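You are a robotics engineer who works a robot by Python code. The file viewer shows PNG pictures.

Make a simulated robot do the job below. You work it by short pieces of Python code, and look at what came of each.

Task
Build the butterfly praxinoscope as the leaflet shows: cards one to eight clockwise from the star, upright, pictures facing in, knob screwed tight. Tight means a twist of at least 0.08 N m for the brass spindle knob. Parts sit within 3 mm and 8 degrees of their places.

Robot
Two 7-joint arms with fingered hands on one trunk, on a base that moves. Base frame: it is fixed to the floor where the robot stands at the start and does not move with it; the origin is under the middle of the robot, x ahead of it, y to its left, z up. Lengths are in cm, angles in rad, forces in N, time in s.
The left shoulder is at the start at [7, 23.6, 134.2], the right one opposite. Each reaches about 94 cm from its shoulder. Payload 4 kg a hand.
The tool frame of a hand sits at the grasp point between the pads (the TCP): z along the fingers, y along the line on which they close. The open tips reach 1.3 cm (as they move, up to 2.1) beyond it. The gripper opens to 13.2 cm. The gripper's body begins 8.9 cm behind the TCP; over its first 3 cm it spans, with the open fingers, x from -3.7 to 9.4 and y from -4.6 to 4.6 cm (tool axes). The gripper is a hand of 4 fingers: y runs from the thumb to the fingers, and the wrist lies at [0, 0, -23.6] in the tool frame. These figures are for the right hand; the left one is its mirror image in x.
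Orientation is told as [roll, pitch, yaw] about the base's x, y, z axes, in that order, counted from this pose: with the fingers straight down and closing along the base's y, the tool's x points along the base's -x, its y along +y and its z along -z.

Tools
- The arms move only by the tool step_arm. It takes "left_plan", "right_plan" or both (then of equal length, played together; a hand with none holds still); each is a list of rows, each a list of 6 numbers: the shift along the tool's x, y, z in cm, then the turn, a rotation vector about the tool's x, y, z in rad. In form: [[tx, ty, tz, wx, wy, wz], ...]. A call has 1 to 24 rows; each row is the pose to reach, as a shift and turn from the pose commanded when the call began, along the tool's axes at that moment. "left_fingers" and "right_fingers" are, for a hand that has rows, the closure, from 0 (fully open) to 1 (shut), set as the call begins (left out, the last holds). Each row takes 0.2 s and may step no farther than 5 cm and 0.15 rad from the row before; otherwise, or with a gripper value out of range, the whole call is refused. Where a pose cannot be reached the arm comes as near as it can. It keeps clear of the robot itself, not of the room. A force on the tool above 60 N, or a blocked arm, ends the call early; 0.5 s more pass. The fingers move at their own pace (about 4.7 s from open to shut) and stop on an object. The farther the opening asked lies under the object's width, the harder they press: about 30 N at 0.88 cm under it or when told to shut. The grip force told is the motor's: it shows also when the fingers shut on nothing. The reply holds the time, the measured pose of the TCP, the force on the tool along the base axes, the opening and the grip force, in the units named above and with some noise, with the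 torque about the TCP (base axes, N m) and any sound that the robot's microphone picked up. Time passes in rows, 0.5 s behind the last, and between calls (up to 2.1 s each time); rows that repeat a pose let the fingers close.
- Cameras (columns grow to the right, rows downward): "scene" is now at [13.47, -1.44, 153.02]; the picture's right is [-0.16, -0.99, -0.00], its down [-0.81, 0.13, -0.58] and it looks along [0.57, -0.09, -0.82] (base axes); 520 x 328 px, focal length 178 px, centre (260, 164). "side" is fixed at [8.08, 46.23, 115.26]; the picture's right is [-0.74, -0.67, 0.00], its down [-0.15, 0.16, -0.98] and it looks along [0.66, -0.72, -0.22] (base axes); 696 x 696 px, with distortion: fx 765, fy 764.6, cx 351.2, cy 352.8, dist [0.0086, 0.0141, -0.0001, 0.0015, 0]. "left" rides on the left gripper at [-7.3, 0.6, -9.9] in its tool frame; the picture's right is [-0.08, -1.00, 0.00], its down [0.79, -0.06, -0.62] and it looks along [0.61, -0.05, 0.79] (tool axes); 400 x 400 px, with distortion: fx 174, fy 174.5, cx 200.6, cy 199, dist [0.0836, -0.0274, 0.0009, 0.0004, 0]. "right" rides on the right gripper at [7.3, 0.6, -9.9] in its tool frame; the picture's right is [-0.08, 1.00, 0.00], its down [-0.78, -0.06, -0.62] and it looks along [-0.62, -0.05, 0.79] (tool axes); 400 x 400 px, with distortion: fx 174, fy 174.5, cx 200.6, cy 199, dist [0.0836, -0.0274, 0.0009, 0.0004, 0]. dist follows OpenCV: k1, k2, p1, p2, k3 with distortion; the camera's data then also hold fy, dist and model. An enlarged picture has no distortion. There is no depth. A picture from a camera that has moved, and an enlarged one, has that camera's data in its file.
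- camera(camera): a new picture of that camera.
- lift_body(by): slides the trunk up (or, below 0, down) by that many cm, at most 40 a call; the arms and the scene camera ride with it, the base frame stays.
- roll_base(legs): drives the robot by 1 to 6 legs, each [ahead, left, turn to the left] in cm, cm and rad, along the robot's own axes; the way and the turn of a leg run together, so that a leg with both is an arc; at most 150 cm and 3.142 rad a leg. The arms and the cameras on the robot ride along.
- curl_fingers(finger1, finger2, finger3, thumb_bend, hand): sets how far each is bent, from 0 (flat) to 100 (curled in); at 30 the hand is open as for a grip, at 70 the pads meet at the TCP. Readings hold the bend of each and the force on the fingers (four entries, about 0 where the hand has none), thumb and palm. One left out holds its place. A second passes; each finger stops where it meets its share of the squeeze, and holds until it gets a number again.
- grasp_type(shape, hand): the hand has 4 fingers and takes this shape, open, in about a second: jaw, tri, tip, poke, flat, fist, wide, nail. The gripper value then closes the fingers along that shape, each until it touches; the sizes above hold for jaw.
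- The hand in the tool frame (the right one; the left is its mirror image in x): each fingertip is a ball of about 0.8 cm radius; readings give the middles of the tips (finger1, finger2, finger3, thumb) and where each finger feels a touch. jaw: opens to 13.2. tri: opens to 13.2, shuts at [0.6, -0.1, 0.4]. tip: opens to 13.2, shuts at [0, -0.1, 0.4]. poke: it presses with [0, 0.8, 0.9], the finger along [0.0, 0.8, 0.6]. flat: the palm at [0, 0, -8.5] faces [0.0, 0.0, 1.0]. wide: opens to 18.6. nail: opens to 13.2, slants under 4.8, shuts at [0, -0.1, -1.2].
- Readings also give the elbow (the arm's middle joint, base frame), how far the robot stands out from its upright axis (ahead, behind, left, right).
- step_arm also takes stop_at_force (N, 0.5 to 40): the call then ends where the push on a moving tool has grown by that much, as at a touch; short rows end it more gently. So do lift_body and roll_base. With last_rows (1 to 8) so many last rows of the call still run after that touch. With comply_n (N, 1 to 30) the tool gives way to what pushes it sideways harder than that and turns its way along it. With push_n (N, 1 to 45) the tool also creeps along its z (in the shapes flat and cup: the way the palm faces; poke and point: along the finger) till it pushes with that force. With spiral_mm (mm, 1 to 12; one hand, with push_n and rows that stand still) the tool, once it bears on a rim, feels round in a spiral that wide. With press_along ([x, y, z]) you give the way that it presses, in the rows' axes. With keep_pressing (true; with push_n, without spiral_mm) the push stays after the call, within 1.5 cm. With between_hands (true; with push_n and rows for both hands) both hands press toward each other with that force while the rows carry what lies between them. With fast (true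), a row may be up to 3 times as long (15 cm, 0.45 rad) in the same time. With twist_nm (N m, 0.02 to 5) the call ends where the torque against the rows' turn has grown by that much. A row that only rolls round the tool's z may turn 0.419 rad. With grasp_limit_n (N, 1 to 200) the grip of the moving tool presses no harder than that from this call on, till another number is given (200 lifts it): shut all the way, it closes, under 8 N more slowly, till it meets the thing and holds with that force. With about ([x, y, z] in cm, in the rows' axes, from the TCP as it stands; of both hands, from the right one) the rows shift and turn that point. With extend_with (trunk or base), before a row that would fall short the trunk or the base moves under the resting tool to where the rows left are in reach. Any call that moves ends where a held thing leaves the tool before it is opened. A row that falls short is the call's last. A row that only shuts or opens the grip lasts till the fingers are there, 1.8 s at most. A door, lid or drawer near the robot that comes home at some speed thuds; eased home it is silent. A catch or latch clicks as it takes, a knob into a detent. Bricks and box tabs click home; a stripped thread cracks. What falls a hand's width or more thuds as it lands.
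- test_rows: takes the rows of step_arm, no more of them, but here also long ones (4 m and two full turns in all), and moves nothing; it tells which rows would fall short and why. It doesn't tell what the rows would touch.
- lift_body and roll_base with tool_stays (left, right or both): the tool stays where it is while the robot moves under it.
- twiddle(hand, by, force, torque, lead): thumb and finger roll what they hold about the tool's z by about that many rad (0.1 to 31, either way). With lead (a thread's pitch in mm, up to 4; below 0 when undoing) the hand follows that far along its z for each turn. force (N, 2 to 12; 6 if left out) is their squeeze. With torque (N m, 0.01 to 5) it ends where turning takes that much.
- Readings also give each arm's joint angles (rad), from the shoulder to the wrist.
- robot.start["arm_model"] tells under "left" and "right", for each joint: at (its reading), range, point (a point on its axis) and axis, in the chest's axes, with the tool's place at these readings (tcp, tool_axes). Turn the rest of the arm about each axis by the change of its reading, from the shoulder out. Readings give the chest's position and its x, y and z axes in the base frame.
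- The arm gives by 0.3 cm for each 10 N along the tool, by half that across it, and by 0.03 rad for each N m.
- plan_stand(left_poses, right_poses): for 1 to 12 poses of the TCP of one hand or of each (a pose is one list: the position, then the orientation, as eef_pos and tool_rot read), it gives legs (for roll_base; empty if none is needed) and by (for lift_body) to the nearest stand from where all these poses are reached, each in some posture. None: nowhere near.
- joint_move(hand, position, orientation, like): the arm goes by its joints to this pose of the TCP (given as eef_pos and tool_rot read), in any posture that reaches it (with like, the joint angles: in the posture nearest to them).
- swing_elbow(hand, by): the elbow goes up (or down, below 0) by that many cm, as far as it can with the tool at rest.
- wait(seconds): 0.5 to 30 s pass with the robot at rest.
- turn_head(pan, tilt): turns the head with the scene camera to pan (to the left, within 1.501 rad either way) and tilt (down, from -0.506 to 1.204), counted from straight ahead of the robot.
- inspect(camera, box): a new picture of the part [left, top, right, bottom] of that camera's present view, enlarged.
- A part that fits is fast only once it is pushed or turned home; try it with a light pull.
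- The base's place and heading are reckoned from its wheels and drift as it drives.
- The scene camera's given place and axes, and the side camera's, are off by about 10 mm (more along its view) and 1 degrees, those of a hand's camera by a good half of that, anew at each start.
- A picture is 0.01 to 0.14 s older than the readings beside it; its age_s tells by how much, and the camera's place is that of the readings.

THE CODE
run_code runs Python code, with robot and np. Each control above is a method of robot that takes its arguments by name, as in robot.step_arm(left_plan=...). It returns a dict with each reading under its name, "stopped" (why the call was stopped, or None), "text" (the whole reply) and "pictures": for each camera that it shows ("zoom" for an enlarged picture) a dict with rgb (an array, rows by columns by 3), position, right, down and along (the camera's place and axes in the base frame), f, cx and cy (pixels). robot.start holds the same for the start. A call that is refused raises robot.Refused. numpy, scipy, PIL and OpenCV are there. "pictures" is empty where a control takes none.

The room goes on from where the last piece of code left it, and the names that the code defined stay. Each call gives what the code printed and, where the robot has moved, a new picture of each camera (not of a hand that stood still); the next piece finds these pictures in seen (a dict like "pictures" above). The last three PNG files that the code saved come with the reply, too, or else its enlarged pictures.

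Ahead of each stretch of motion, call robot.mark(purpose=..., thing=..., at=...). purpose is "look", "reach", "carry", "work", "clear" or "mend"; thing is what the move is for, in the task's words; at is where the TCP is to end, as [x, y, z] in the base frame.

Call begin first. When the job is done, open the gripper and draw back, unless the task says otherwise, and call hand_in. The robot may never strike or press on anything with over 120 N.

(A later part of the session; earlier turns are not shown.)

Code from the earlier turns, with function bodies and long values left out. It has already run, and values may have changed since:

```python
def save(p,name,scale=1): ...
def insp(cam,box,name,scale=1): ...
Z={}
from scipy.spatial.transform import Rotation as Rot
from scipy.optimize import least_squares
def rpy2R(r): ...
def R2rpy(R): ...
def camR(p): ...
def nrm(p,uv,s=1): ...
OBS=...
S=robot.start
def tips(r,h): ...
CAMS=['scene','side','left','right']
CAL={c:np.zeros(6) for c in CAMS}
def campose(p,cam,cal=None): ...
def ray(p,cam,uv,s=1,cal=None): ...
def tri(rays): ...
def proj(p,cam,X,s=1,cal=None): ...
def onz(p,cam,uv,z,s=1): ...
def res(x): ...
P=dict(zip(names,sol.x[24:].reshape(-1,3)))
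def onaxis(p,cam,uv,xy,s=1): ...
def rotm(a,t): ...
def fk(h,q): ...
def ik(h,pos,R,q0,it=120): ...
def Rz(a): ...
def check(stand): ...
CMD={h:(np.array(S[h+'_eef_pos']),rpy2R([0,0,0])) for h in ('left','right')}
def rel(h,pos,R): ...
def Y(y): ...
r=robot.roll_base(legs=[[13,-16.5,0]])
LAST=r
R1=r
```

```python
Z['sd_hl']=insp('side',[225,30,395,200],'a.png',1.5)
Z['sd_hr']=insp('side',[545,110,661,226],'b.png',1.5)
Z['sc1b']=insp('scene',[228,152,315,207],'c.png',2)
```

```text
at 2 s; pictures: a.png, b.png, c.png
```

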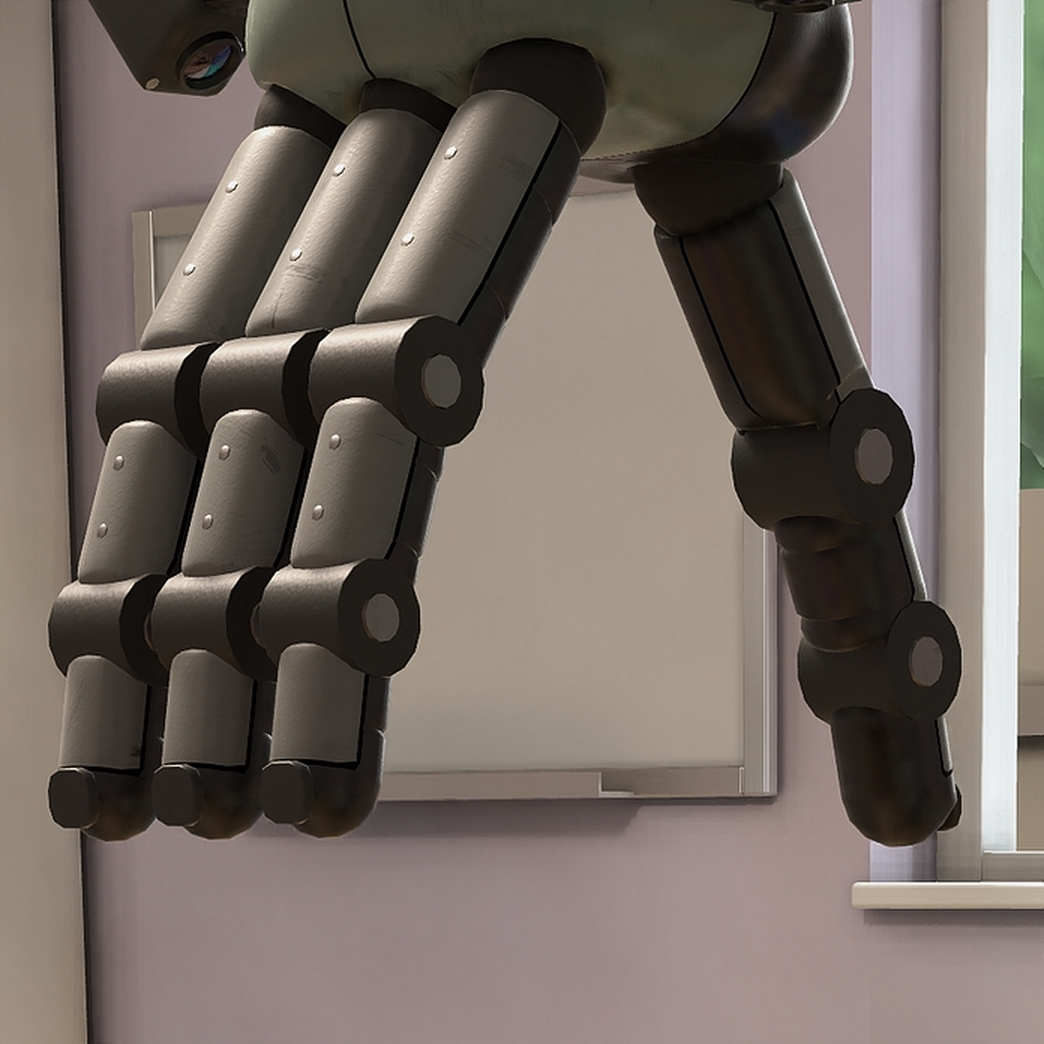

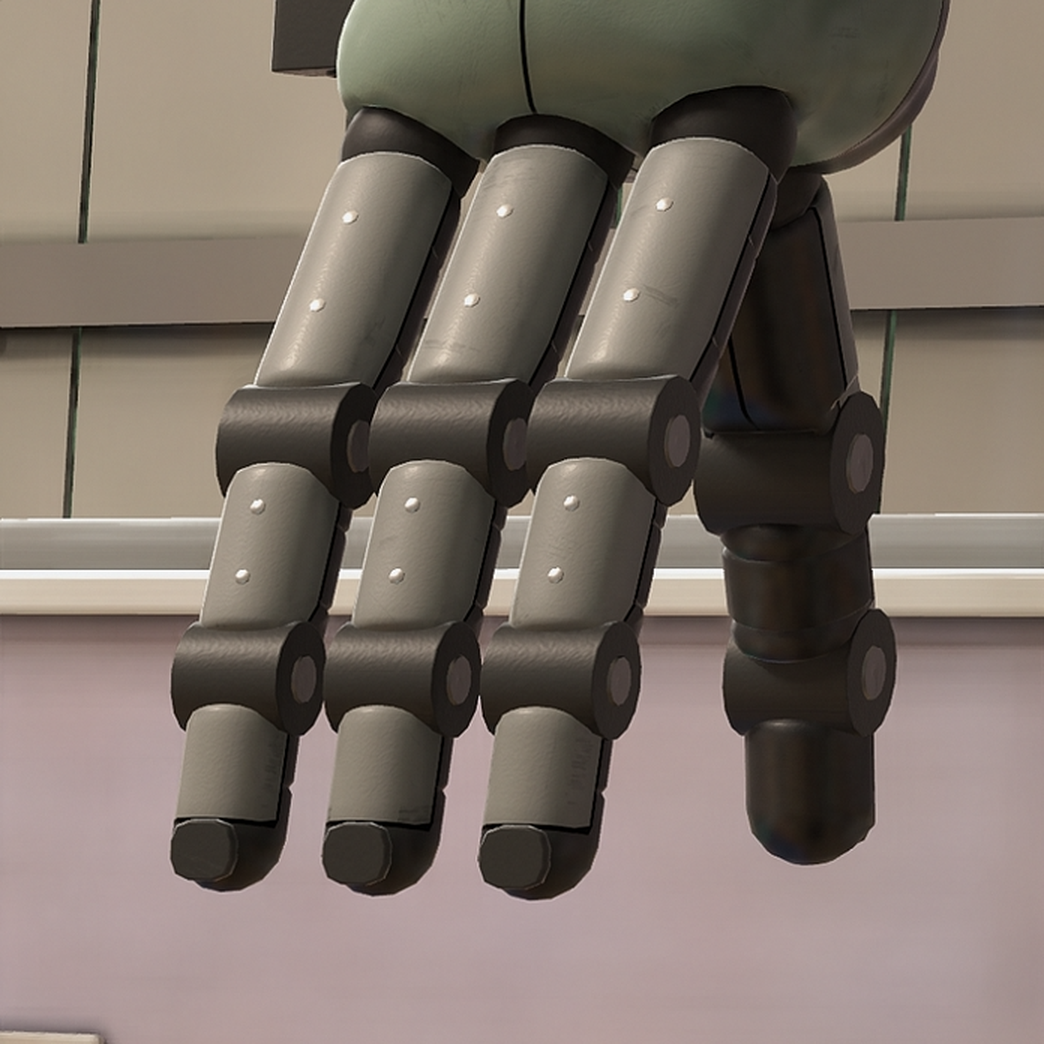

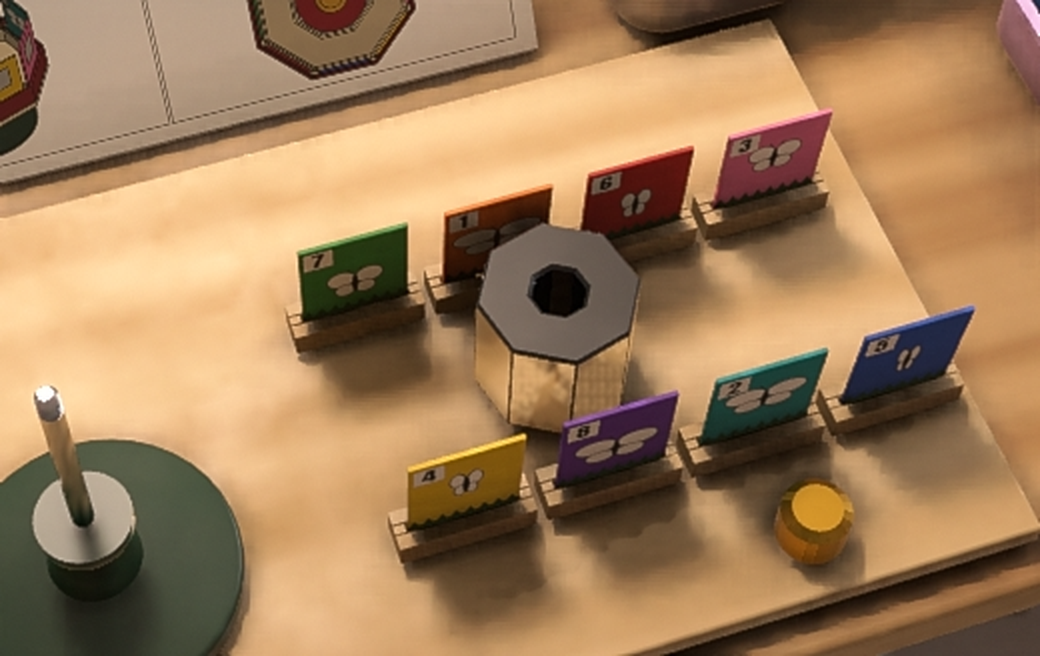

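```python
OBS['l1a']=('left',2.5,dict(HT=(277,376),ST=(829,724),CH=(411,770),PT=(652,212),V0=(58,301),V1=(115,114),V2=(296,84),V3=(463,240),V4=(504,446),V5=(424,584),V6=(282,603),V7=(136,497)))
OBS['l1b']=('left',2.5,dict(MT=(486,478),KT=(537,781),c7L=(181,322),c7R=(363,305),c1L=(424,301),c1R=(610,284),c6L=(672,279),c6R=(861,262),c3L=(922,257),c4L=(158,733),c4R=(311,722),c8L=(360,718),c8R=(515,706),c2L=(567,703),c2R=(723,691),c5L=(776,687),c5R=(934,676),Bnr=(720,815),M0=(538,337),M1=(438,374),M2=(366,472),M3=(365,567),M4=(428,611),M5=(521,577),M6=(597,488),M7=(607,386)))
OBS['sc1a']=('scene',2,dict(HT=(241,168),ST=(714,121),CH=(309,545),PT=(583,43),V0=(58,175),V1=(153,56),V2=(299,13),V3=(417,68),V4=(443,191),V5=(352,314),V6=(195,365),V7=(69,304)))
OBS['sc1b']=('scene',2,dict(ST=(46,395),MT=(558,290),KT=(819,507),c7L=(297,253),c7R=(407,225),c1L=(444,214),c1R=(552,186),c6L=(587,175),c6R=(693,148),c3L=(728,137),c3R=(831,111),c4L=(407,468),c4R=(526,436),c8L=(565,424),c8R=(678,392),c2L=(717,381),c2R=(828,350),c5L=(866,338),c5R=(974,308),Bfr=(771,20),M0=(543,224),M1=(490,252),M2=(475,305),M3=(510,351),M4=(576,363),M5=(630,332),M6=(640,278),M7=(605,234)))
OBS['sd_cards'][2].update(M1=(254,371),M2=(308,398),M3=(418,406),M4=(515,393),M5=(542,362))
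OBS['sd_drum'][2].update(V2=(221,166))
TL1=tips(R1,'left'); TR1=tips(R1,'right')
KNOWN=[('sd_hl','side',1.5,(330,785),TL1[2]),('sd_hl','side',1.5,(220,788),TL1[1]),('sd_hl','side',1.5,(893,788),TL1[3]),('sd_hr','side',1.5,(541,840),TR1[0]),('sd_hr','side',1.5,(384,837),TR1[1]),('sd_hr','side',1.5,(231,833),TR1[2]),('sd_hr','side',1.5,(810,802),TR1[3])]
PRE={'sc_drum','sc_cards','r0','l0'}
def adj(p,d):
    q=dict(p); R=Rot.from_rotvec(d[3:]).as_matrix()
    q['position']=np.array(p['position'])+d[:3]
    for k in ('right','down','along'): q[k]=R@p[k]
    return q
def bundle(extra=None,show=True):
    global P,VADJ
    cnt={}
    for v in OBS.values():
        for n in v[2]: cnt[n]=cnt.get(n,0)+1
    names=sorted(n for n in cnt if cnt[n]>1)
    P0={n:P[n] if n in P else tri([ray(Z[k],v[0],v[2][n],v[1]) for k,v in OBS.items() if n in v[2]]) for n in names}
    vk={k:tuple(np.round(Z[k]['position'],2)) for k in OBS if OBS[k][0]!='side'}
    views=sorted(set(vk.values())); nv=len(views); o=27+6*nv
    def res(x):
        cal={c:x[6*i:6*i+6] for i,c in enumerate(CAMS)}; sh=x[24:27]
        va=dict(zip(views,x[27:o].reshape(-1,6))); Pp=dict(zip(names,x[o:].reshape(-1,3)))
        r=[sh/[.3,.3,.004],(x[27:o].reshape(-1,6)/[.03,.03,.03,.0012,.0012,.0012]).ravel()]
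        for c in CAMS: r.append(cal[c]/(np.array([.6,.6,1.0,.01,.01,.01])*(1 if c in('scene','side') else .55)))
        for k,(c,s,d) in OBS.items():
            ns=[n for n in d if n in Pp]; X=np.array([Pp[n] for n in ns])
            if k in PRE: X=X@Rz(sh[2]).T+[sh[0],sh[1],0]
            p=adj(Z[k],va[vk[k]]) if k in vk else Z[k]
            r.append(((proj(p,c,X,s,cal)-np.array([d[n] for n in ns]))/1.5).ravel())
        for k,c,s,uv,X in KNOWN: r.append((proj(Z[k],c,X,s,cal)-uv)/7.)
        for g in (['c%d%s'%(i,e) for i in range(1,9) for e in 'LR'],['V%d'%i for i in range(8)],['M%d'%i for i in range(8)],['Bfr','Bnr']):
            z=np.array([Pp[n][2] for n in g]); r.append((z-z.mean())/.02)
        if extra: r.append(extra(Pp,cal))
        return np.concatenate(r)
    x0=np.concatenate([CAL[c] for c in CAMS]+[np.zeros(3+6*nv)]+[P0[n] for n in names])
    sol=least_squares(res,x0,loss='soft_l1',f_scale=2,x_scale='jac',max_nfev=25)
    for i,c in enumerate(CAMS): CAL[c]=sol.x[6*i:6*i+6]; print(c,CAL[c])
    print('cost',sol.cost,len(sol.fun)-len(x0),'shift',sol.x[24:27])
    VADJ=dict(zip(views,sol.x[27:o].reshape(-1,6)))
    P=dict(zip(names,sol.x[o:].reshape(-1,3)))
    sd=np.sqrt(np.diag(np.linalg.inv(sol.jac.T@sol.jac)))[o:].reshape(-1,3)
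    if show:
        for v in views: print(v,VADJ[v])
        for n,s_ in zip(names,sd): print(n,P[n],s_)
bundle()
```

```text
scene [-0.385 -0.728 -1.173  0.005 -0.013  0.01 ]
side [ 0.244  0.694  0.918 -0.009  0.001  0.   ]
left [-0.289  0.331 -0.764 -0.002 -0.002  0.006]
right [-0.1    0.288 -0.415  0.    -0.005 -0.003]
cost 86.22806708113265 274 shift [-0.113  0.191  0.003]
(np.float64(13.47), np.float64(-1.44), np.float64(153.02)) [-0.001  0.001  0.011  0.    -0.     0.   ]
(np.float64(26.65), np.float64(-18.28), np.float64(153.0)) [ 0.002 -0.    -0.009 -0.     0.    -0.   ]
(np.float64(31.75), np.float64(-37.08), np.float64(120.92)) [ 0.001 -0.001  0.002 -0.     0.    -0.   ]
(np.float64(55.04), np.float64(9.49), np.float64(125.94)) [ 0.001 -0.002 -0.002 -0.    -0.    -0.   ]
(np.float64(68.22), np.float64(-7.42), np.float64(125.84)) [-0.002  0.004  0.005 -0.     0.     0.   ]
Bfr [ 80.272 -41.922  83.314] [0.268 0.283 0.167]
Bnr [ 55.826 -45.382  83.31 ] [0.16  0.282 0.165]
CH [52.872  3.849 84.808] [0.197 0.171 0.145]
HT [66.184  6.184 86.898] [0.213 0.191 0.136]
KT [ 57.061 -37.129  85.44 ] [0.157 0.247 0.133]
M0 [ 68.242 -29.267  88.834] [0.187 0.231 0.118]
M1 [ 67.362 -27.181  88.829] [0.184 0.223 0.118]
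M2 [ 65.236 -26.287  88.832] [0.178 0.219 0.117]
M3 [ 63.139 -27.181  88.846] [0.172 0.22  0.117]
M4 [ 62.265 -29.315  88.846] [0.17  0.225 0.117]
M5 [ 63.189 -31.469  88.852] [0.172 0.231 0.118]
M6 [ 65.322 -32.343  88.842] [0.179 0.236 0.118]
M7 [ 67.415 -31.452  88.836] [0.185 0.235 0.118]
MT [ 65.306 -29.36   88.909] [0.178 0.227 0.119]
PT [71.122 -5.547 84.166] [0.209 0.199 0.146]
ST [ 59.542 -11.685  96.936] [0.172 0.186 0.089]
V0 [67.605 13.069 85.949] [0.226 0.199 0.138]
V1 [72.047 10.027 85.946] [0.228 0.205 0.138]
V2 [73.036  4.671 85.963] [0.223 0.203 0.137]
V3 [69.97   0.299 85.948] [0.212 0.198 0.137]
V4 [64.7   -0.716 85.949] [0.201 0.188 0.136]
V5 [60.273  2.311 85.96 ] [0.199 0.181 0.136]
V6 [59.312  7.677 85.943] [0.207 0.181 0.137]
V7 [62.324 12.067 85.96 ] [0.218 0.189 0.137]
c1L [ 68.753 -25.773  89.62 ] [0.188 0.221 0.114]
c1R [ 69.337 -29.889  89.611] [0.19  0.231 0.114]
c2L [ 60.372 -33.829  89.613] [0.163 0.236 0.113]
c2R [ 60.944 -37.914  89.607] [0.165 0.248 0.113]
c3L [ 70.316 -36.798  89.618] [0.195 0.25  0.114]
c3R [ 70.885 -40.9    89.611] [0.204 0.264 0.114]
c4L [ 58.826 -22.777  89.613] [0.163 0.207 0.113]
c4R [ 59.386 -26.896  89.608] [0.162 0.217 0.113]
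c5L [ 61.158 -39.339  89.615] [0.166 0.252 0.113]
c5R [ 61.72  -43.445  89.61 ] [0.169 0.266 0.113]
c6L [ 69.537 -31.3    89.618] [0.191 0.234 0.114]
c6R [ 70.124 -35.412  89.612] [0.194 0.246 0.114]
c7L [ 67.978 -20.265  89.625] [0.187 0.209 0.114]
c7R [ 68.555 -24.35   89.608] [0.188 0.217 0.114]
c8L [ 59.594 -28.304  89.61 ] [0.162 0.22  0.113]
c8R [ 60.176 -32.401  89.609] [0.162 0.231 0.113]
at 2 s; pictures: none, as the robot has not moved
```

```python
from scipy.interpolate import CubicSpline, PchipInterpolator
LOG=[]
def pose(h,r=None):
    r=r or LAST; return np.array(r[h+'_eef_pos']),rpy2R(r[h+'_tool_rot'])
YAW={'left':0.,'right':0.}
def yaw_of(h):
    y=LAST[h+'_tool_rot'][2]; return y+2*np.pi*round((YAW[h]-y)/(2*np.pi))
def show(r,h):
    print('t',r['time'],'stopped',r['stopped'])
    for l in r['text'].split('\n'):
        if l.startswith(h+'_') or not (l.startswith(('left_','right_','time','trunk','robot x','stands','chest','head'))): print('  ',l)
def step(h,rows,f=None,quiet=False,**kw):
    global LAST
    a={h+'_plan':[list(map(float,x)) for x in rows]}
    if f is not None: a[h+'_fingers']=float(f)
    r=robot.step_arm(**a,**kw); LAST=r; LOG.append((h,rows,r['time'],{k:v for k,v in r.items() if k!='pictures'}))
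    if not quiet or r['stopped']: show(r,h)
    return r
def chaikin(W,rad):
    out=[W[0]]
    for i in range(1,len(W)-1):
        a,b,c=W[i-1],W[i],W[i+1]; rr=rad[i-1] if hasattr(rad,'__len__') else rad
        la=np.linalg.norm((a-b)[:3]); lc=np.linalg.norm((c-b)[:3])
        p=b+(a-b)*min(rr/la,.5 if i>1 else .95); q=b+(c-b)*min(2*rr/lc,.5 if i<len(W)-2 else .95) if False else b+(c-b)*min(rr/lc,.5 if i<len(W)-2 else .95)
        for t in np.linspace(0,1,12): out.append((1-t)**2*p+2*t*(1-t)*b+t*t*q)
    out.append(W[-1]); return np.array(out)
def path(h,wps,v=3.0,w=.135,rad=3.,tilt=(0,0),n=None,ramp=2.):
    """wps: [x,y,z,yaw]; gives absolute poses along a rounded path with eased ends"""
    p0,Rc=pose(h); t0=np.array(LAST[h+'_tool_rot'][:2])
    W=np.array([list(p0)+[yaw_of(h)]]+[list(x) for x in wps],float); C=chaikin(W,rad)
    d=np.diff(C,axis=0); c=np.maximum(np.linalg.norm(d[:,:3],axis=1)/v,np.abs(d[:,3])/w)+1e-9; s=np.concatenate([[0],np.cumsum(c)])
    n=n or max(2,int(np.ceil(s[-1]+ramp)))
    k=np.arange(n)+.5; sp_=np.minimum(1,np.minimum(k,n-k)/ramp); u=np.cumsum(sp_)/sp_.sum()
    Q=np.stack([np.interp(u*s[-1],s,C[:,j]) for j in range(4)],1)
    return [(q[:3],rpy2R(list(t0+(np.array(tilt)-t0)*uu)+[q[3]]),q[3]) for q,uu in zip(Q,u)]
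def rows_of(ref,ps):
    return [np.concatenate([ref[1].T@(p[0]-ref[0]),Rot.from_matrix(ref[1].T@p[1]).as_rotvec()]) for p in ps]
def go(h,wps,f=None,hold=0,kw={},quiet=False,**pk):
    ps=path(h,wps,**pk); ps+= [ps[-1]]*hold; ref=pose(h)
    nch=int(np.ceil(len(ps)/24)); m=int(np.ceil(len(ps)/nch))
    for i in range(0,len(ps),m):
        ch=ps[i:i+m]; r=step(h,rows_of(ref,ch),f if i==0 else None,quiet=quiet or i+m<len(ps),**kw); ref=ch[-1]; YAW[h]=ref[2]
        if r['stopped']: break
    return r
def test(h,wps,**pk):
    ps=path(h,wps,**pk); ps=ps if len(ps)<=24 else ps[::-2][::-1]
    print(len(ps),robot.test_rows(**{h+'_plan':[list(map(float,x)) for x in rows_of(pose(h),ps)]})['text'])
Vs=np.array([P['V%d'%i] for i in range(8)]); DC=Vs.mean(0)
ang=np.array([np.arctan2(*(Vs[i]-DC)[1::-1])+i*np.pi/4 for i in range(8)])%(2*np.pi); print(DC,np.degrees(ang),np.linalg.norm(Vs-DC,axis=1))
yd=ang.mean()+np.pi/8-np.pi/2; print(yd)
robot.mark(purpose='reach',thing='drum',at=[float(DC[0]),float(DC[1]),85.3])
LAST=robot.grasp_type(shape='wide',hand='left'); show(LAST,'left')
r=go('left',[[DC[0],DC[1],96,yd],[DC[0],DC[1],89.5,yd]],f=0.15,rad=6)
```

```text
[66.158  6.176 85.952] [78.146 78.183 77.662 77.965 78.051 78.287 77.631 78.058] [7.044 7.036 7.04  7.005 7.044 7.041 7.009 7.029]
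0.1832240791133395
t 3.1 stopped None
   left_eef_pos: [60.77, -7.77, 116.38]
   left_tool_rot: [0.001, 0.001, 0.001]
   left_contact_force: [-0.7, -0.6, 0.0]
   left_torque: [-0.04, 0.0, 0.0]
   left_opening: 18.3
   left_grip_force: 0.0
   left_shape: wide
   left_bend: [4.0, 4.0, 4.0, 0.0]
   left_finger forces: [0.0, 0.0, 0.0, 0.0, 0.1, 0.0]
   left_fingertips: [[-2.27, 10.01, -1.15], [-0.06, 9.99, -1.11], [2.32, 10.03, -1.08], [-0.02, -10.08, -1.48]]
   left_joint angles: [2.257, 0.391, -2.023, 1.932, -1.19, 0.529, -1.644]
   left_elbow: [46.74, 17.79, 154.14]
t 6.9 stopped None
   left_eef_pos: [66.12, 6.31, 89.49]
   left_tool_rot: [0.001, -0.002, 0.18]
   left_contact_force: [0.3, 0.7, -0.1]
   left_torque: [0.03, 0.03, 0.0]
   left_opening: 15.6
   left_grip_force: 0.1
   left_shape: wide
   left_bend: [18.0, 18.0, 18.0, 10.0]
   left_finger forces: [0.0, 0.0, 0.0, 0.0, 0.1, 0.0]
   left_fingertips: [[-2.29, 8.64, -0.37], [0.04, 8.68, -0.29], [2.31, 8.69, -0.37], [-0.04, -8.76, -0.4]]
   left_joint angles: [1.712, 0.597, -2.234, 1.67, -0.979, 0.058, -1.909]
   left_elbow: [49.99, 24.14, 136.24]
   left joints allow a turn about the tool's z of: [1.222, -5.061]
at 7 s; pictures: scene, left, side
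```

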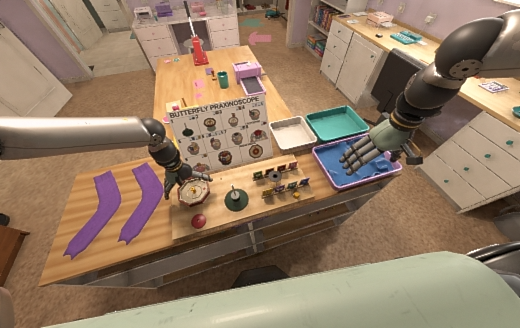

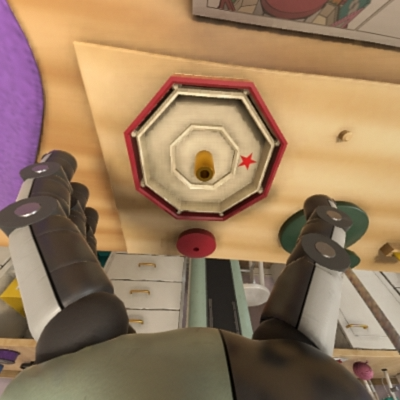

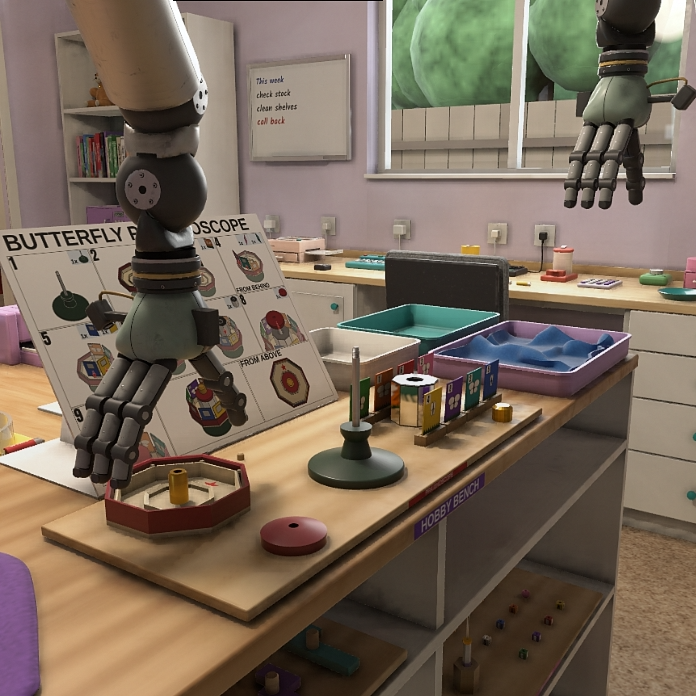

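```python
R2=LAST
Z['l2']=insp('left',[110,65,310,265],'a.png',2.5)
Z['sd_h2']=insp('side',[65,350,265,550],'b.png',1.5)
Z['sc2']=insp('scene',[150,160,237,215],'c.png',2)
rr=robot.camera(camera='side'); print(rr.keys())
TL2=tips(R2,'left')
print(proj(Z['sd_h2'],'side',TL2,1.5)); print(proj(Z['sc2'],'scene',TL2,2)); print(proj(Z['l2'],'left',Vs,2.5))
print(Z['l2']['position'],seen['left']['position'],R2['pictures'].keys(),Z['sc2']['position'],R2['chest position'])
```

```text
dict_keys(['stopped', 'text', 'taken', 'pictures'])
[[ 95.636 606.802]
 [190.699 640.95 ]
 [287.566 665.546]
 [891.439 349.604]]
[[212.411 325.406]
 [215.503 384.775]
 [217.455 442.284]
 [727.657 229.126]]
[[ 64.025 327.364]
 [304.995  46.112]
 [721.921  81.058]
 [892.226 383.832]
 [793.129 651.241]
 [573.264 779.221]
 [325.393 765.9  ]
 [122.004 615.558]]
[73.19  8.06 99.09] [73.19  8.06 99.09] dict_keys([]) [ 26.55 -18.06 152.89] [13.48, -16.65, 134.07]
at 7 s; pictures: a.png, b.png, c.png
```

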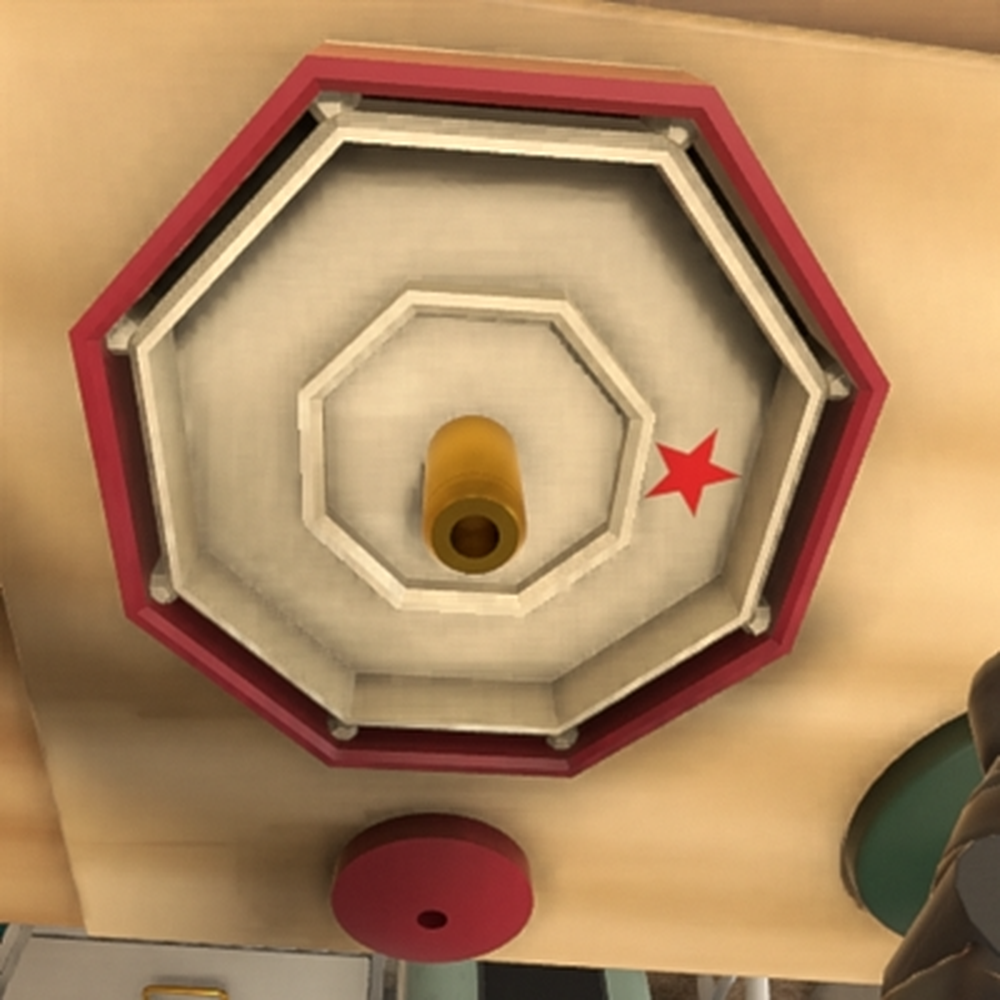

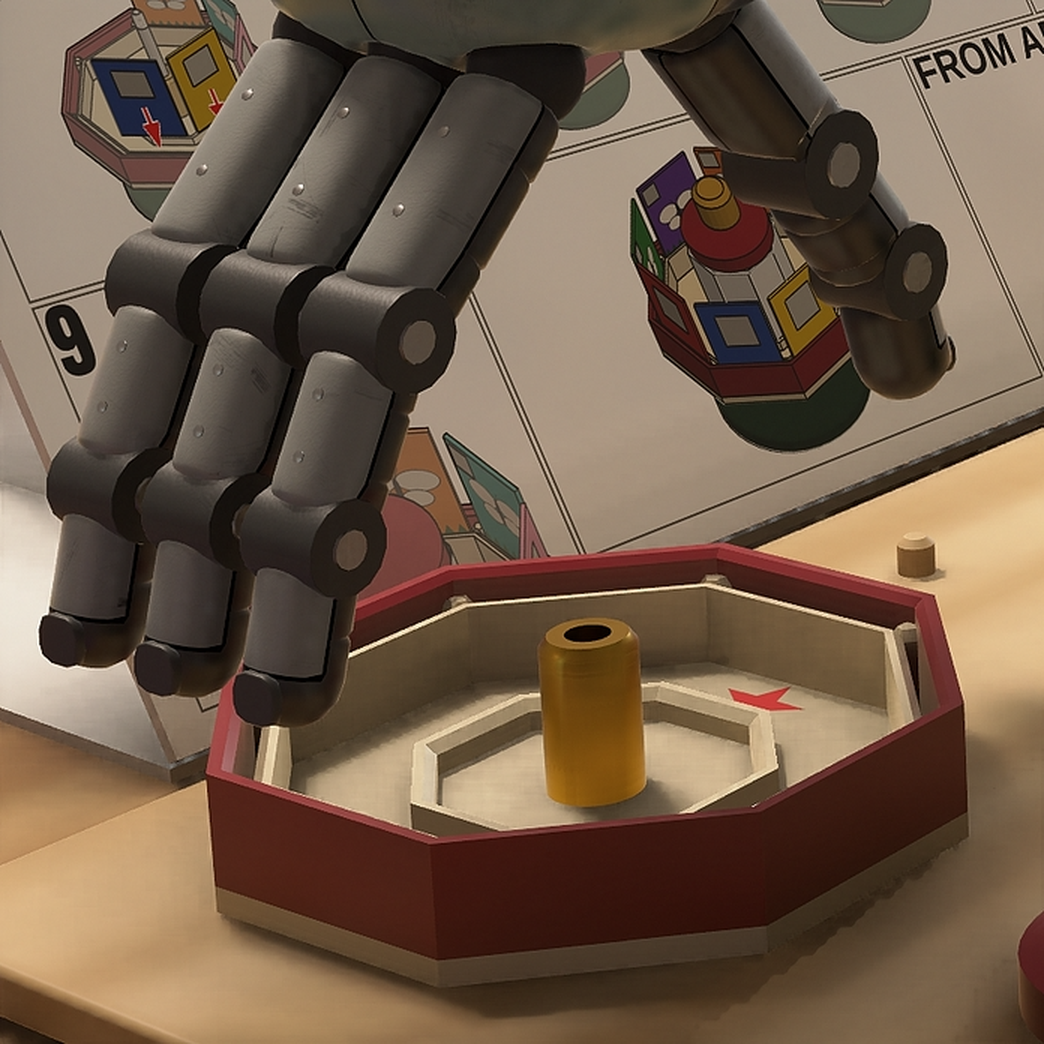

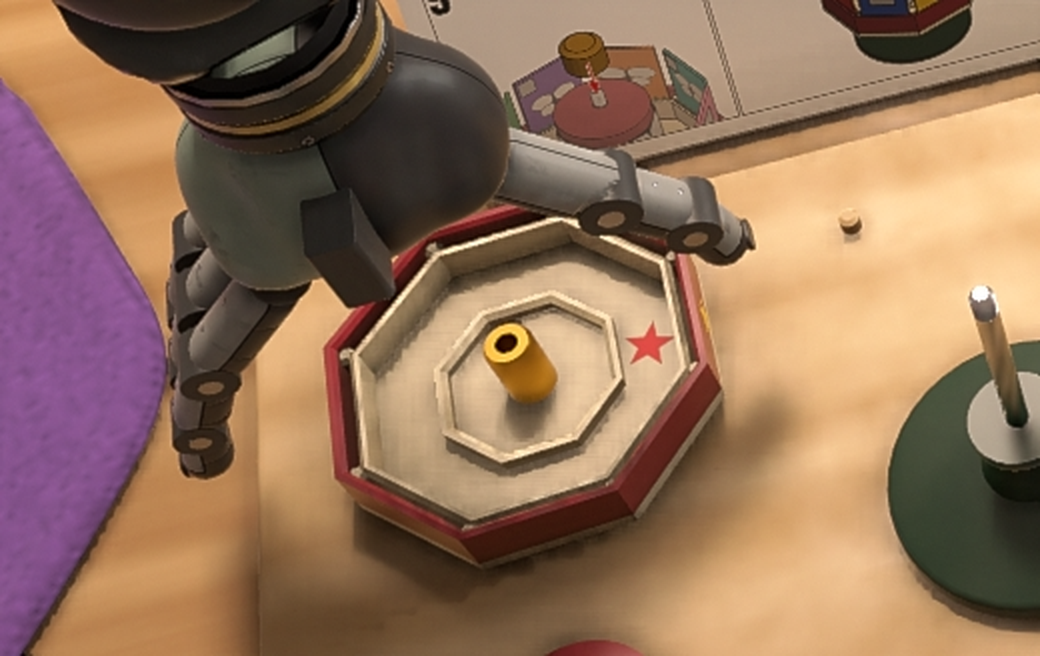

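```python
OBS['l2']=('left',2.5,dict(HT=(474,535),CH=(431,919),V0=(69,332),V1=(307,54),V2=(716,86),V3=(890,385),V4=(792,651),V5=(573,778),V6=(329,767),V7=(126,618)))
OBS['sc2']=('scene',2,dict(HT=(506,343),ST=(981,295),PT=(850,218),V0=(323,350),V4=(708,364),V5=(617,489),V6=(460,540),V7=(334,479)))
OBS['sd_h2']=('side',1.5,dict(HT=(588,633),PT=(916,538),V0=(206,772),V7=(430,844),V6=(757,814),V5=(965,701),V4=(935,594),V3=(720,543),V2=(447,565)))
KNOWN+=[('sd_h2','side',1.5,(294,672),TL2[2]),('sd_h2','side',1.5,(194,645),TL2[1]),('sd_h2','side',1.5,(97,616),TL2[0]),('sd_h2','side',1.5,(901,350),TL2[3]),('sc2','scene',2,(206,453),TL2[2]),('sc2','scene',2,(722,239),TL2[3])]
import inspect as _i
def bundle(extra=None,show=True):
    global P,VADJ
    cnt={}
    for v in OBS.values():
        for n in v[2]: cnt[n]=cnt.get(n,0)+1
    names=sorted(n for n in cnt if cnt[n]>1)
    P0={n:P[n] if n in P else tri([ray(Z[k],v[0],v[2][n],v[1]) for k,v in OBS.items() if n in v[2]]) for n in names}
    vk={k:tuple(map(float,np.round(Z[k]['position'],2))) for k in OBS if OBS[k][0]!='side'}
    views=sorted(set(vk.values())); nv=len(views); o=27+6*nv
    loose={vk[k] for k in ('sc1a','l1a')}
    sg=np.array([[.2,.2,.2,.002,.002,.002] if v in loose else [.05,.05,.05,.0015,.0015,.0015] for v in views])
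    def res(x):
        cal={c:x[6*i:6*i+6] for i,c in enumerate(CAMS)}; sh=x[24:27]
        va=dict(zip(views,x[27:o].reshape(-1,6))); Pp=dict(zip(names,x[o:].reshape(-1,3)))
        r=[sh/[.3,.3,.004],(x[27:o].reshape(-1,6)/sg).ravel()]
        for c in CAMS: r.append(cal[c]/(np.array([.6,.6,1.0,.01,.01,.01])*(1 if c in('scene','side') else .55)))
        for k,(c,s,d) in OBS.items():
            ns=[n for n in d if n in Pp]; X=np.array([Pp[n] for n in ns])
            if k in PRE: X=X@Rz(sh[2]).T+[sh[0],sh[1],0]
            p=adj(Z[k],va[vk[k]]) if k in vk else Z[k]
            r.append(((proj(p,c,X,s,cal)-np.array([d[n] for n in ns]))/1.5).ravel())
        for k,c,s,uv,X in KNOWN: r.append((proj(adj(Z[k],va[vk[k]]) if k in vk else Z[k],c,X,s,cal)-uv)/(14. if k in('sd_hl','sd_hr') else 4. if c=='side' else 2.5))
        for g in (['c%d%s'%(i,e) for i in range(1,9) for e in 'LR'],['V%d'%i for i in range(8)],['M%d'%i for i in range(8)],['Bfr','Bnr']):
            z=np.array([Pp[n][2] for n in g]); r.append((z-z.mean())/.02)
        if extra: r.append(extra(Pp,cal))
        return np.concatenate(r)
    x0=np.concatenate([CAL[c] for c in CAMS]+[np.zeros(3+6*nv)]+[P0[n] for n in names])
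    sol=least_squares(res,x0,loss='soft_l1',f_scale=2,x_scale='jac',max_nfev=25)
    for i,c in enumerate(CAMS): CAL[c]=sol.x[6*i:6*i+6]; print(c,CAL[c])
    print('cost',sol.cost,len(sol.fun)-len(x0),'shift',sol.x[24:27])
    VADJ=dict(zip(views,sol.x[27:o].reshape(-1,6)))
    P=dict(zip(names,sol.x[o:].reshape(-1,3)))
    sd=np.sqrt(np.diag(np.linalg.inv(sol.jac.T@sol.jac)))[o:].reshape(-1,3)
    if show:
        for v in views: print(v,VADJ[v])
        for n,s_ in zip(names,sd):
            if show is True or n in show: print(n,P[n],s_)
        for k,c,s,uv,X in KNOWN: print(k,proj(adj(Z[k],VADJ[vk[k]]) if k in vk else Z[k],c,X,s)-uv)
def ZA(k):
    v=tuple(map(float,np.round(Z[k]['position'],2))); return adj(Z[k],VADJ[v]) if v in VADJ else Z[k]
bundle(show=['HT','ST','CH','MT','KT','Bnr','c1L','c1R'])
Vs=np.array([P['V%d'%i] for i in range(8)]); DC=Vs.mean(0)
ang=np.array([np.arctan2(*(Vs[i]-DC)[1::-1])+i*np.pi/4 for i in range(8)])%(2*np.pi); print(DC,np.degrees(ang),np.linalg.norm(Vs-DC,axis=1))
yd=ang.mean()+np.pi/8-np.pi/2; print(yd)
Z['l2b']=insp('left',[160,65,270,130],'a.png',2.5)
Z['sd_slot']=insp('side',[95,450,165,520],'b.png',1.5)
Z['sd_slot2']=insp('side',[195,445,265,515],'c.png',1.5)
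```

```text
scene [-0.182 -0.924 -1.107  0.006 -0.012  0.012]
side [ 0.035  0.665  1.073 -0.009  0.003  0.001]
left [ 0.021  0.035 -1.077 -0.002 -0.005  0.009]
right [-0.327  0.448 -0.248 -0.001 -0.007 -0.001]
cost 103.34471714852083 340 shift [-0.073  0.139  0.003]
(13.47, -1.44, 153.02) [ 0.003 -0.001  0.02   0.001 -0.     0.   ]
(26.55, -18.06, 152.89) [ 0.001  0.002 -0.013 -0.001  0.     0.   ]
(26.65, -18.28, 153.0) [-0.024  0.001 -0.038  0.    -0.    -0.001]
(31.75, -37.08, 120.92) [ 0.005 -0.007  0.007 -0.    -0.    -0.   ]
(55.04, 9.49, 125.94) [-0.006  0.004 -0.011  0.    -0.    -0.   ]
(68.22, -7.42, 125.84) [-0.071  0.029 -0.013 -0.     0.001  0.002]
(73.19, 8.06, 99.09) [ 0.015 -0.004  0.018 -0.    -0.    -0.001]
Bnr [ 56.079 -45.678  83.217] [0.118 0.16  0.109]
CH [53.234  3.681 84.699] [0.062 0.057 0.06 ]
HT [66.577  6.004 86.812] [0.063 0.046 0.048]
KT [ 57.336 -37.411  85.35 ] [0.1   0.128 0.072]
MT [ 65.619 -29.644  88.832] [0.096 0.104 0.062]
ST [ 59.871 -11.921  96.88 ] [0.064 0.07  0.049]
c1L [ 69.085 -26.056  89.545] [0.095 0.094 0.057]
c1R [ 69.662 -30.183  89.537] [0.102 0.102 0.058]
sd_hl [ 3.367 -2.4  ]
sd_hl [ 1.506 -3.364]
sd_hl [13.079  4.352]
sd_hr [ 1.31 -2.57]
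sd_hr [4.292 1.075]
sd_hr [ 4.972 -7.132]
sd_hr [8.668 3.274]
sd_h2 [-2.058 -1.017]
sd_h2 [0.532 1.377]
sd_h2 [ 1.929 -3.81 ]
sd_h2 [-5.955  2.878]
sc2 [ 2.789 -0.123]
sc2 [-1.882 -0.686]
[66.555  5.992 85.895] [78.024 78.006 77.655 78.005 77.918 78.158 77.606 78.007] [7.055 7.051 7.053 7.027 7.068 7.056 7.025 7.061]
0.18190465488276697
at 7 s; pictures: a.png, b.png, c.png
```

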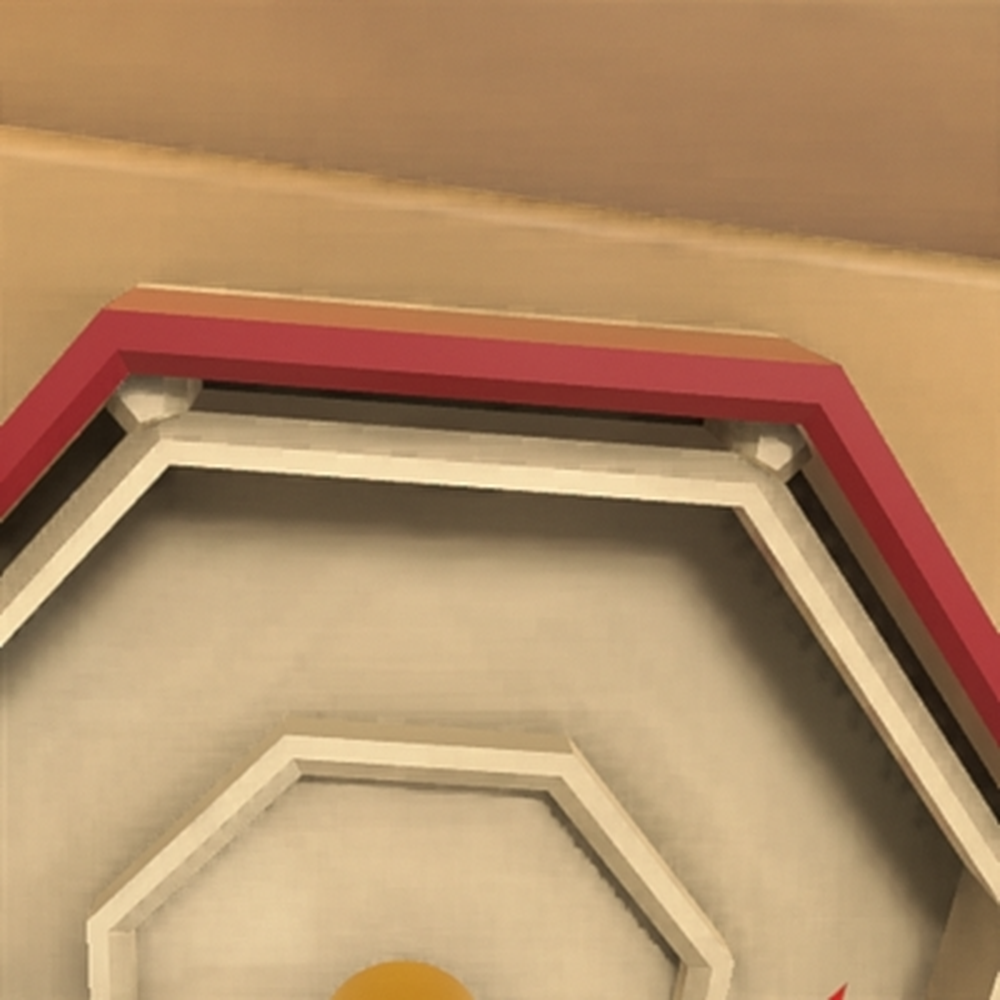

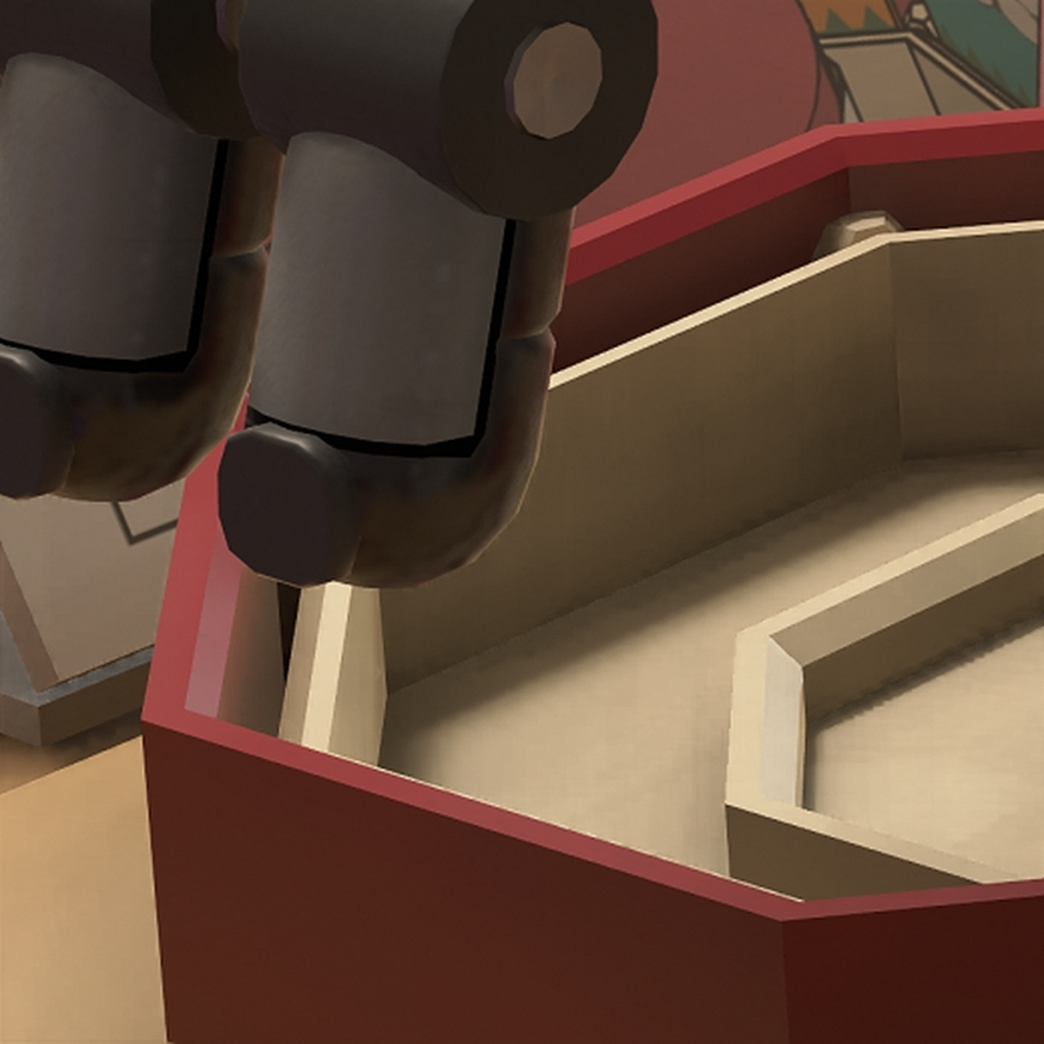

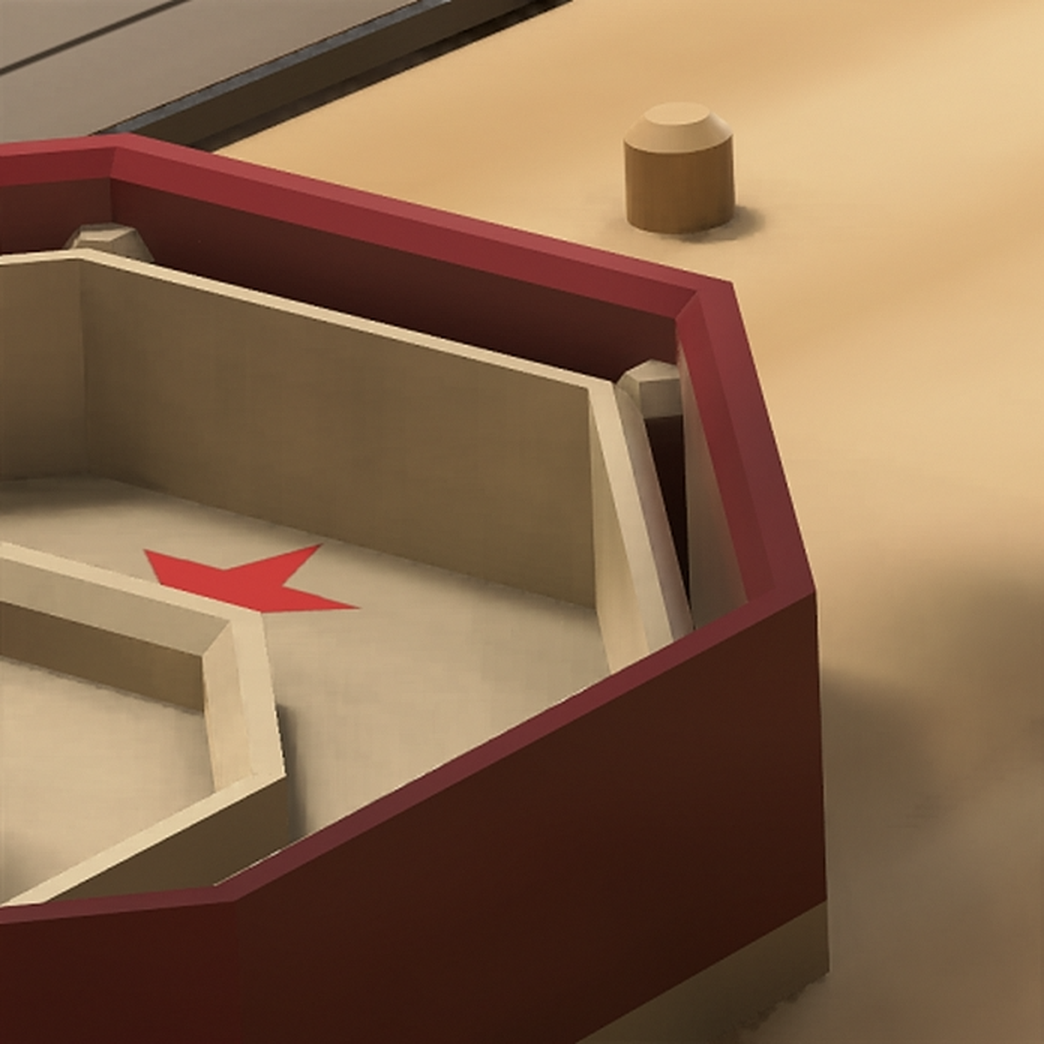

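```python
def onplane(p,cam,uv,X0,n,s=1):
    o,d=ray(p,cam,uv,s); return o+d*((X0-o)@n)/(d@n)
a4=ang.mean()-np.pi; e=np.array([np.cos(a4),np.sin(a4),0]); n=np.array([-e[1],e[0],0])
zb=83.22
for nm,uv in dict(otop=(734,282),otop_in=(698,289),och=(677,319),itop_out=(611,381),itop_in=(587,387),floor=(595,607),ring_o=(260,613),ring_i=(231,619),ring_ch=(203,657),ring_f=(205,712)).items():
    X=onplane(Z['sd_slot2'],'side',uv,DC,n,1.5); print(nm,round((X-DC)@e*np.cos(np.pi/8),3),round(X[2]-zb,3))
e=np.array([np.cos(yd),np.sin(yd),0]); n=np.array([-e[1],e[0],0])
for nm,uv,z in [('otop',(839,365),2.67),('otop',(104,309),2.67),('otin',(819,404),2.67),('och',(803,423),2.47),('ich',(450,432),1.85),('ito',(751,482),2.05),('iti',(737,507),2.05),('postL',(200,395),1.85),('postR',(737,440),1.85)]:
    X=onz(ZA('l2b'),'left',uv,zb+z,2.5); print(nm,round((X-DC)@e,3),round((X-DC)@n,3))
print('V5 bottom',onaxis(Z['sd_slot2'],'side',(829,971),P['V5'],1.5),onaxis(Z['sd_slot2'],'side',(827,903),P['V5'],1.5))
print('shoulder',[onaxis(Z['sd_stand'],'side',uv,P['ST']) for uv in [(290,281),(383,281),(325,200),(347,200),(325,80),(347,80)]])
```

```text
otop 6.531 2.689
otop_in 6.28 2.702
och 6.127 2.525
itop_out 5.658 2.201
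itop_in 5.492 2.201
floor 5.49 0.623
ring_o 3.234 1.191
ring_i 3.042 1.201
ring_ch 2.846 0.986
ring_f 2.843 0.599
otop 6.51 -2.687
otop 6.5 2.697
otin 6.258 -2.598
och 6.111 -2.554
ich 5.805 0.088
ito 5.642 -2.333
iti 5.461 -2.257
postL 5.926 2.072
postR 5.899 -2.203
V5 bottom (-0.01146160393110392, 83.31545568018672) (-0.009883329331043291, 83.78090999922921)
shoulder [(-1.6610369573040136, 88.23645618030696), (1.7304819023948472, 88.24246786588623), (-0.3835811812262153, 91.30575334432844), (0.41191196858816703, 91.30681843715362), (-0.38221696246873804, 95.76984446545251), (0.4031445259926123, 95.77059017818183)]
at 7 s; pictures: none, as the robot has not moved
```

```python
r=go('left',[[DC[0],DC[1],87.3,yd],[DC[0],DC[1],85.2,yd]],v=1.5,rad=1.5)
r=step('left',[np.zeros(6)],f=0.5,grasp_limit_n=12)
Z['l3']=insp('left',[60,70,350,360],'a.png',2.5)
Z['sd3']=insp('side',[65,380,265,580],'b.png',1.5)
print(proj(Z['sd3'],'side',Vs,1.5))
```

```text
t 8.3 stopped None
   left_eef_pos: [66.5, 6.09, 84.96]
   left_tool_rot: [0.003, 0.002, 0.187]
   left_contact_force: [-1.1, -0.4, 0.4]
   left_torque: [0.03, -0.01, 0.03]
   left_opening: 15.6
   left_grip_force: 0.1
   left_shape: wide
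   left_bend: [18.0, 18.0, 18.0, 10.0]
   left_finger forces: [0.0, 0.1, 0.1, 0.0, 0.1, 0.0]
   left_fingertips: [[-2.29, 8.64, -0.37], [0.04, 8.68, -0.29], [2.31, 8.69, -0.37], [-0.04, -8.76, -0.4]]
   left_joint angles: [1.585, 0.571, -2.187, 1.564, -0.962, 0.016, -1.96]
   left_elbow: [50.5, 23.31, 132.85]
   left joints allow a turn about the tool's z of: [1.222, -5.236]
t 9.8 stopped None
   left_eef_pos: [66.52, 6.07, 85.0]
   left_tool_rot: [0.0, 0.001, 0.186]
   left_contact_force: [0.3, -0.3, 0.0]
   left_mean force: [0.32, -0.27, 0.06]
   left_torque: [-0.07, 0.03, -0.03]
   left_opening: 12.5
   left_grip_force: 12.1
   left_shape: wide
   left_bend: [33.0, 33.0, 33.0, 31.0]
   left_finger forces: [4.4, 4.6, 4.6, 0.1, 14.1, 0.0]
   left_fingertips: [[-2.35, 7.01, 0.48], [-0.06, 6.98, 0.4], [2.3, 6.91, 0.49], [0.0, -7.61, 0.23]]
   left_touch: [[-2.27, 6.34, -0.05], [0.04, 6.34, -0.08], [2.32, 6.32, -0.14], [-0.01, -6.7, -0.67]]
   left_joint angles: [1.587, 0.572, -2.187, 1.566, -0.96, 0.016, -1.96]
   left_elbow: [50.65, 23.34, 132.75]
   left joints allow a turn about the tool's z of: [1.222, -5.236]
[[206.304 617.442]
 [227.705 500.589]
 [445.822 408.997]
 [722.654 387.227]
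 [935.426 439.093]
 [964.949 546.238]
 [758.31  656.749]
 [430.614 687.705]]
at 10 s; pictures: scene, left, side, a.png, b.png
```

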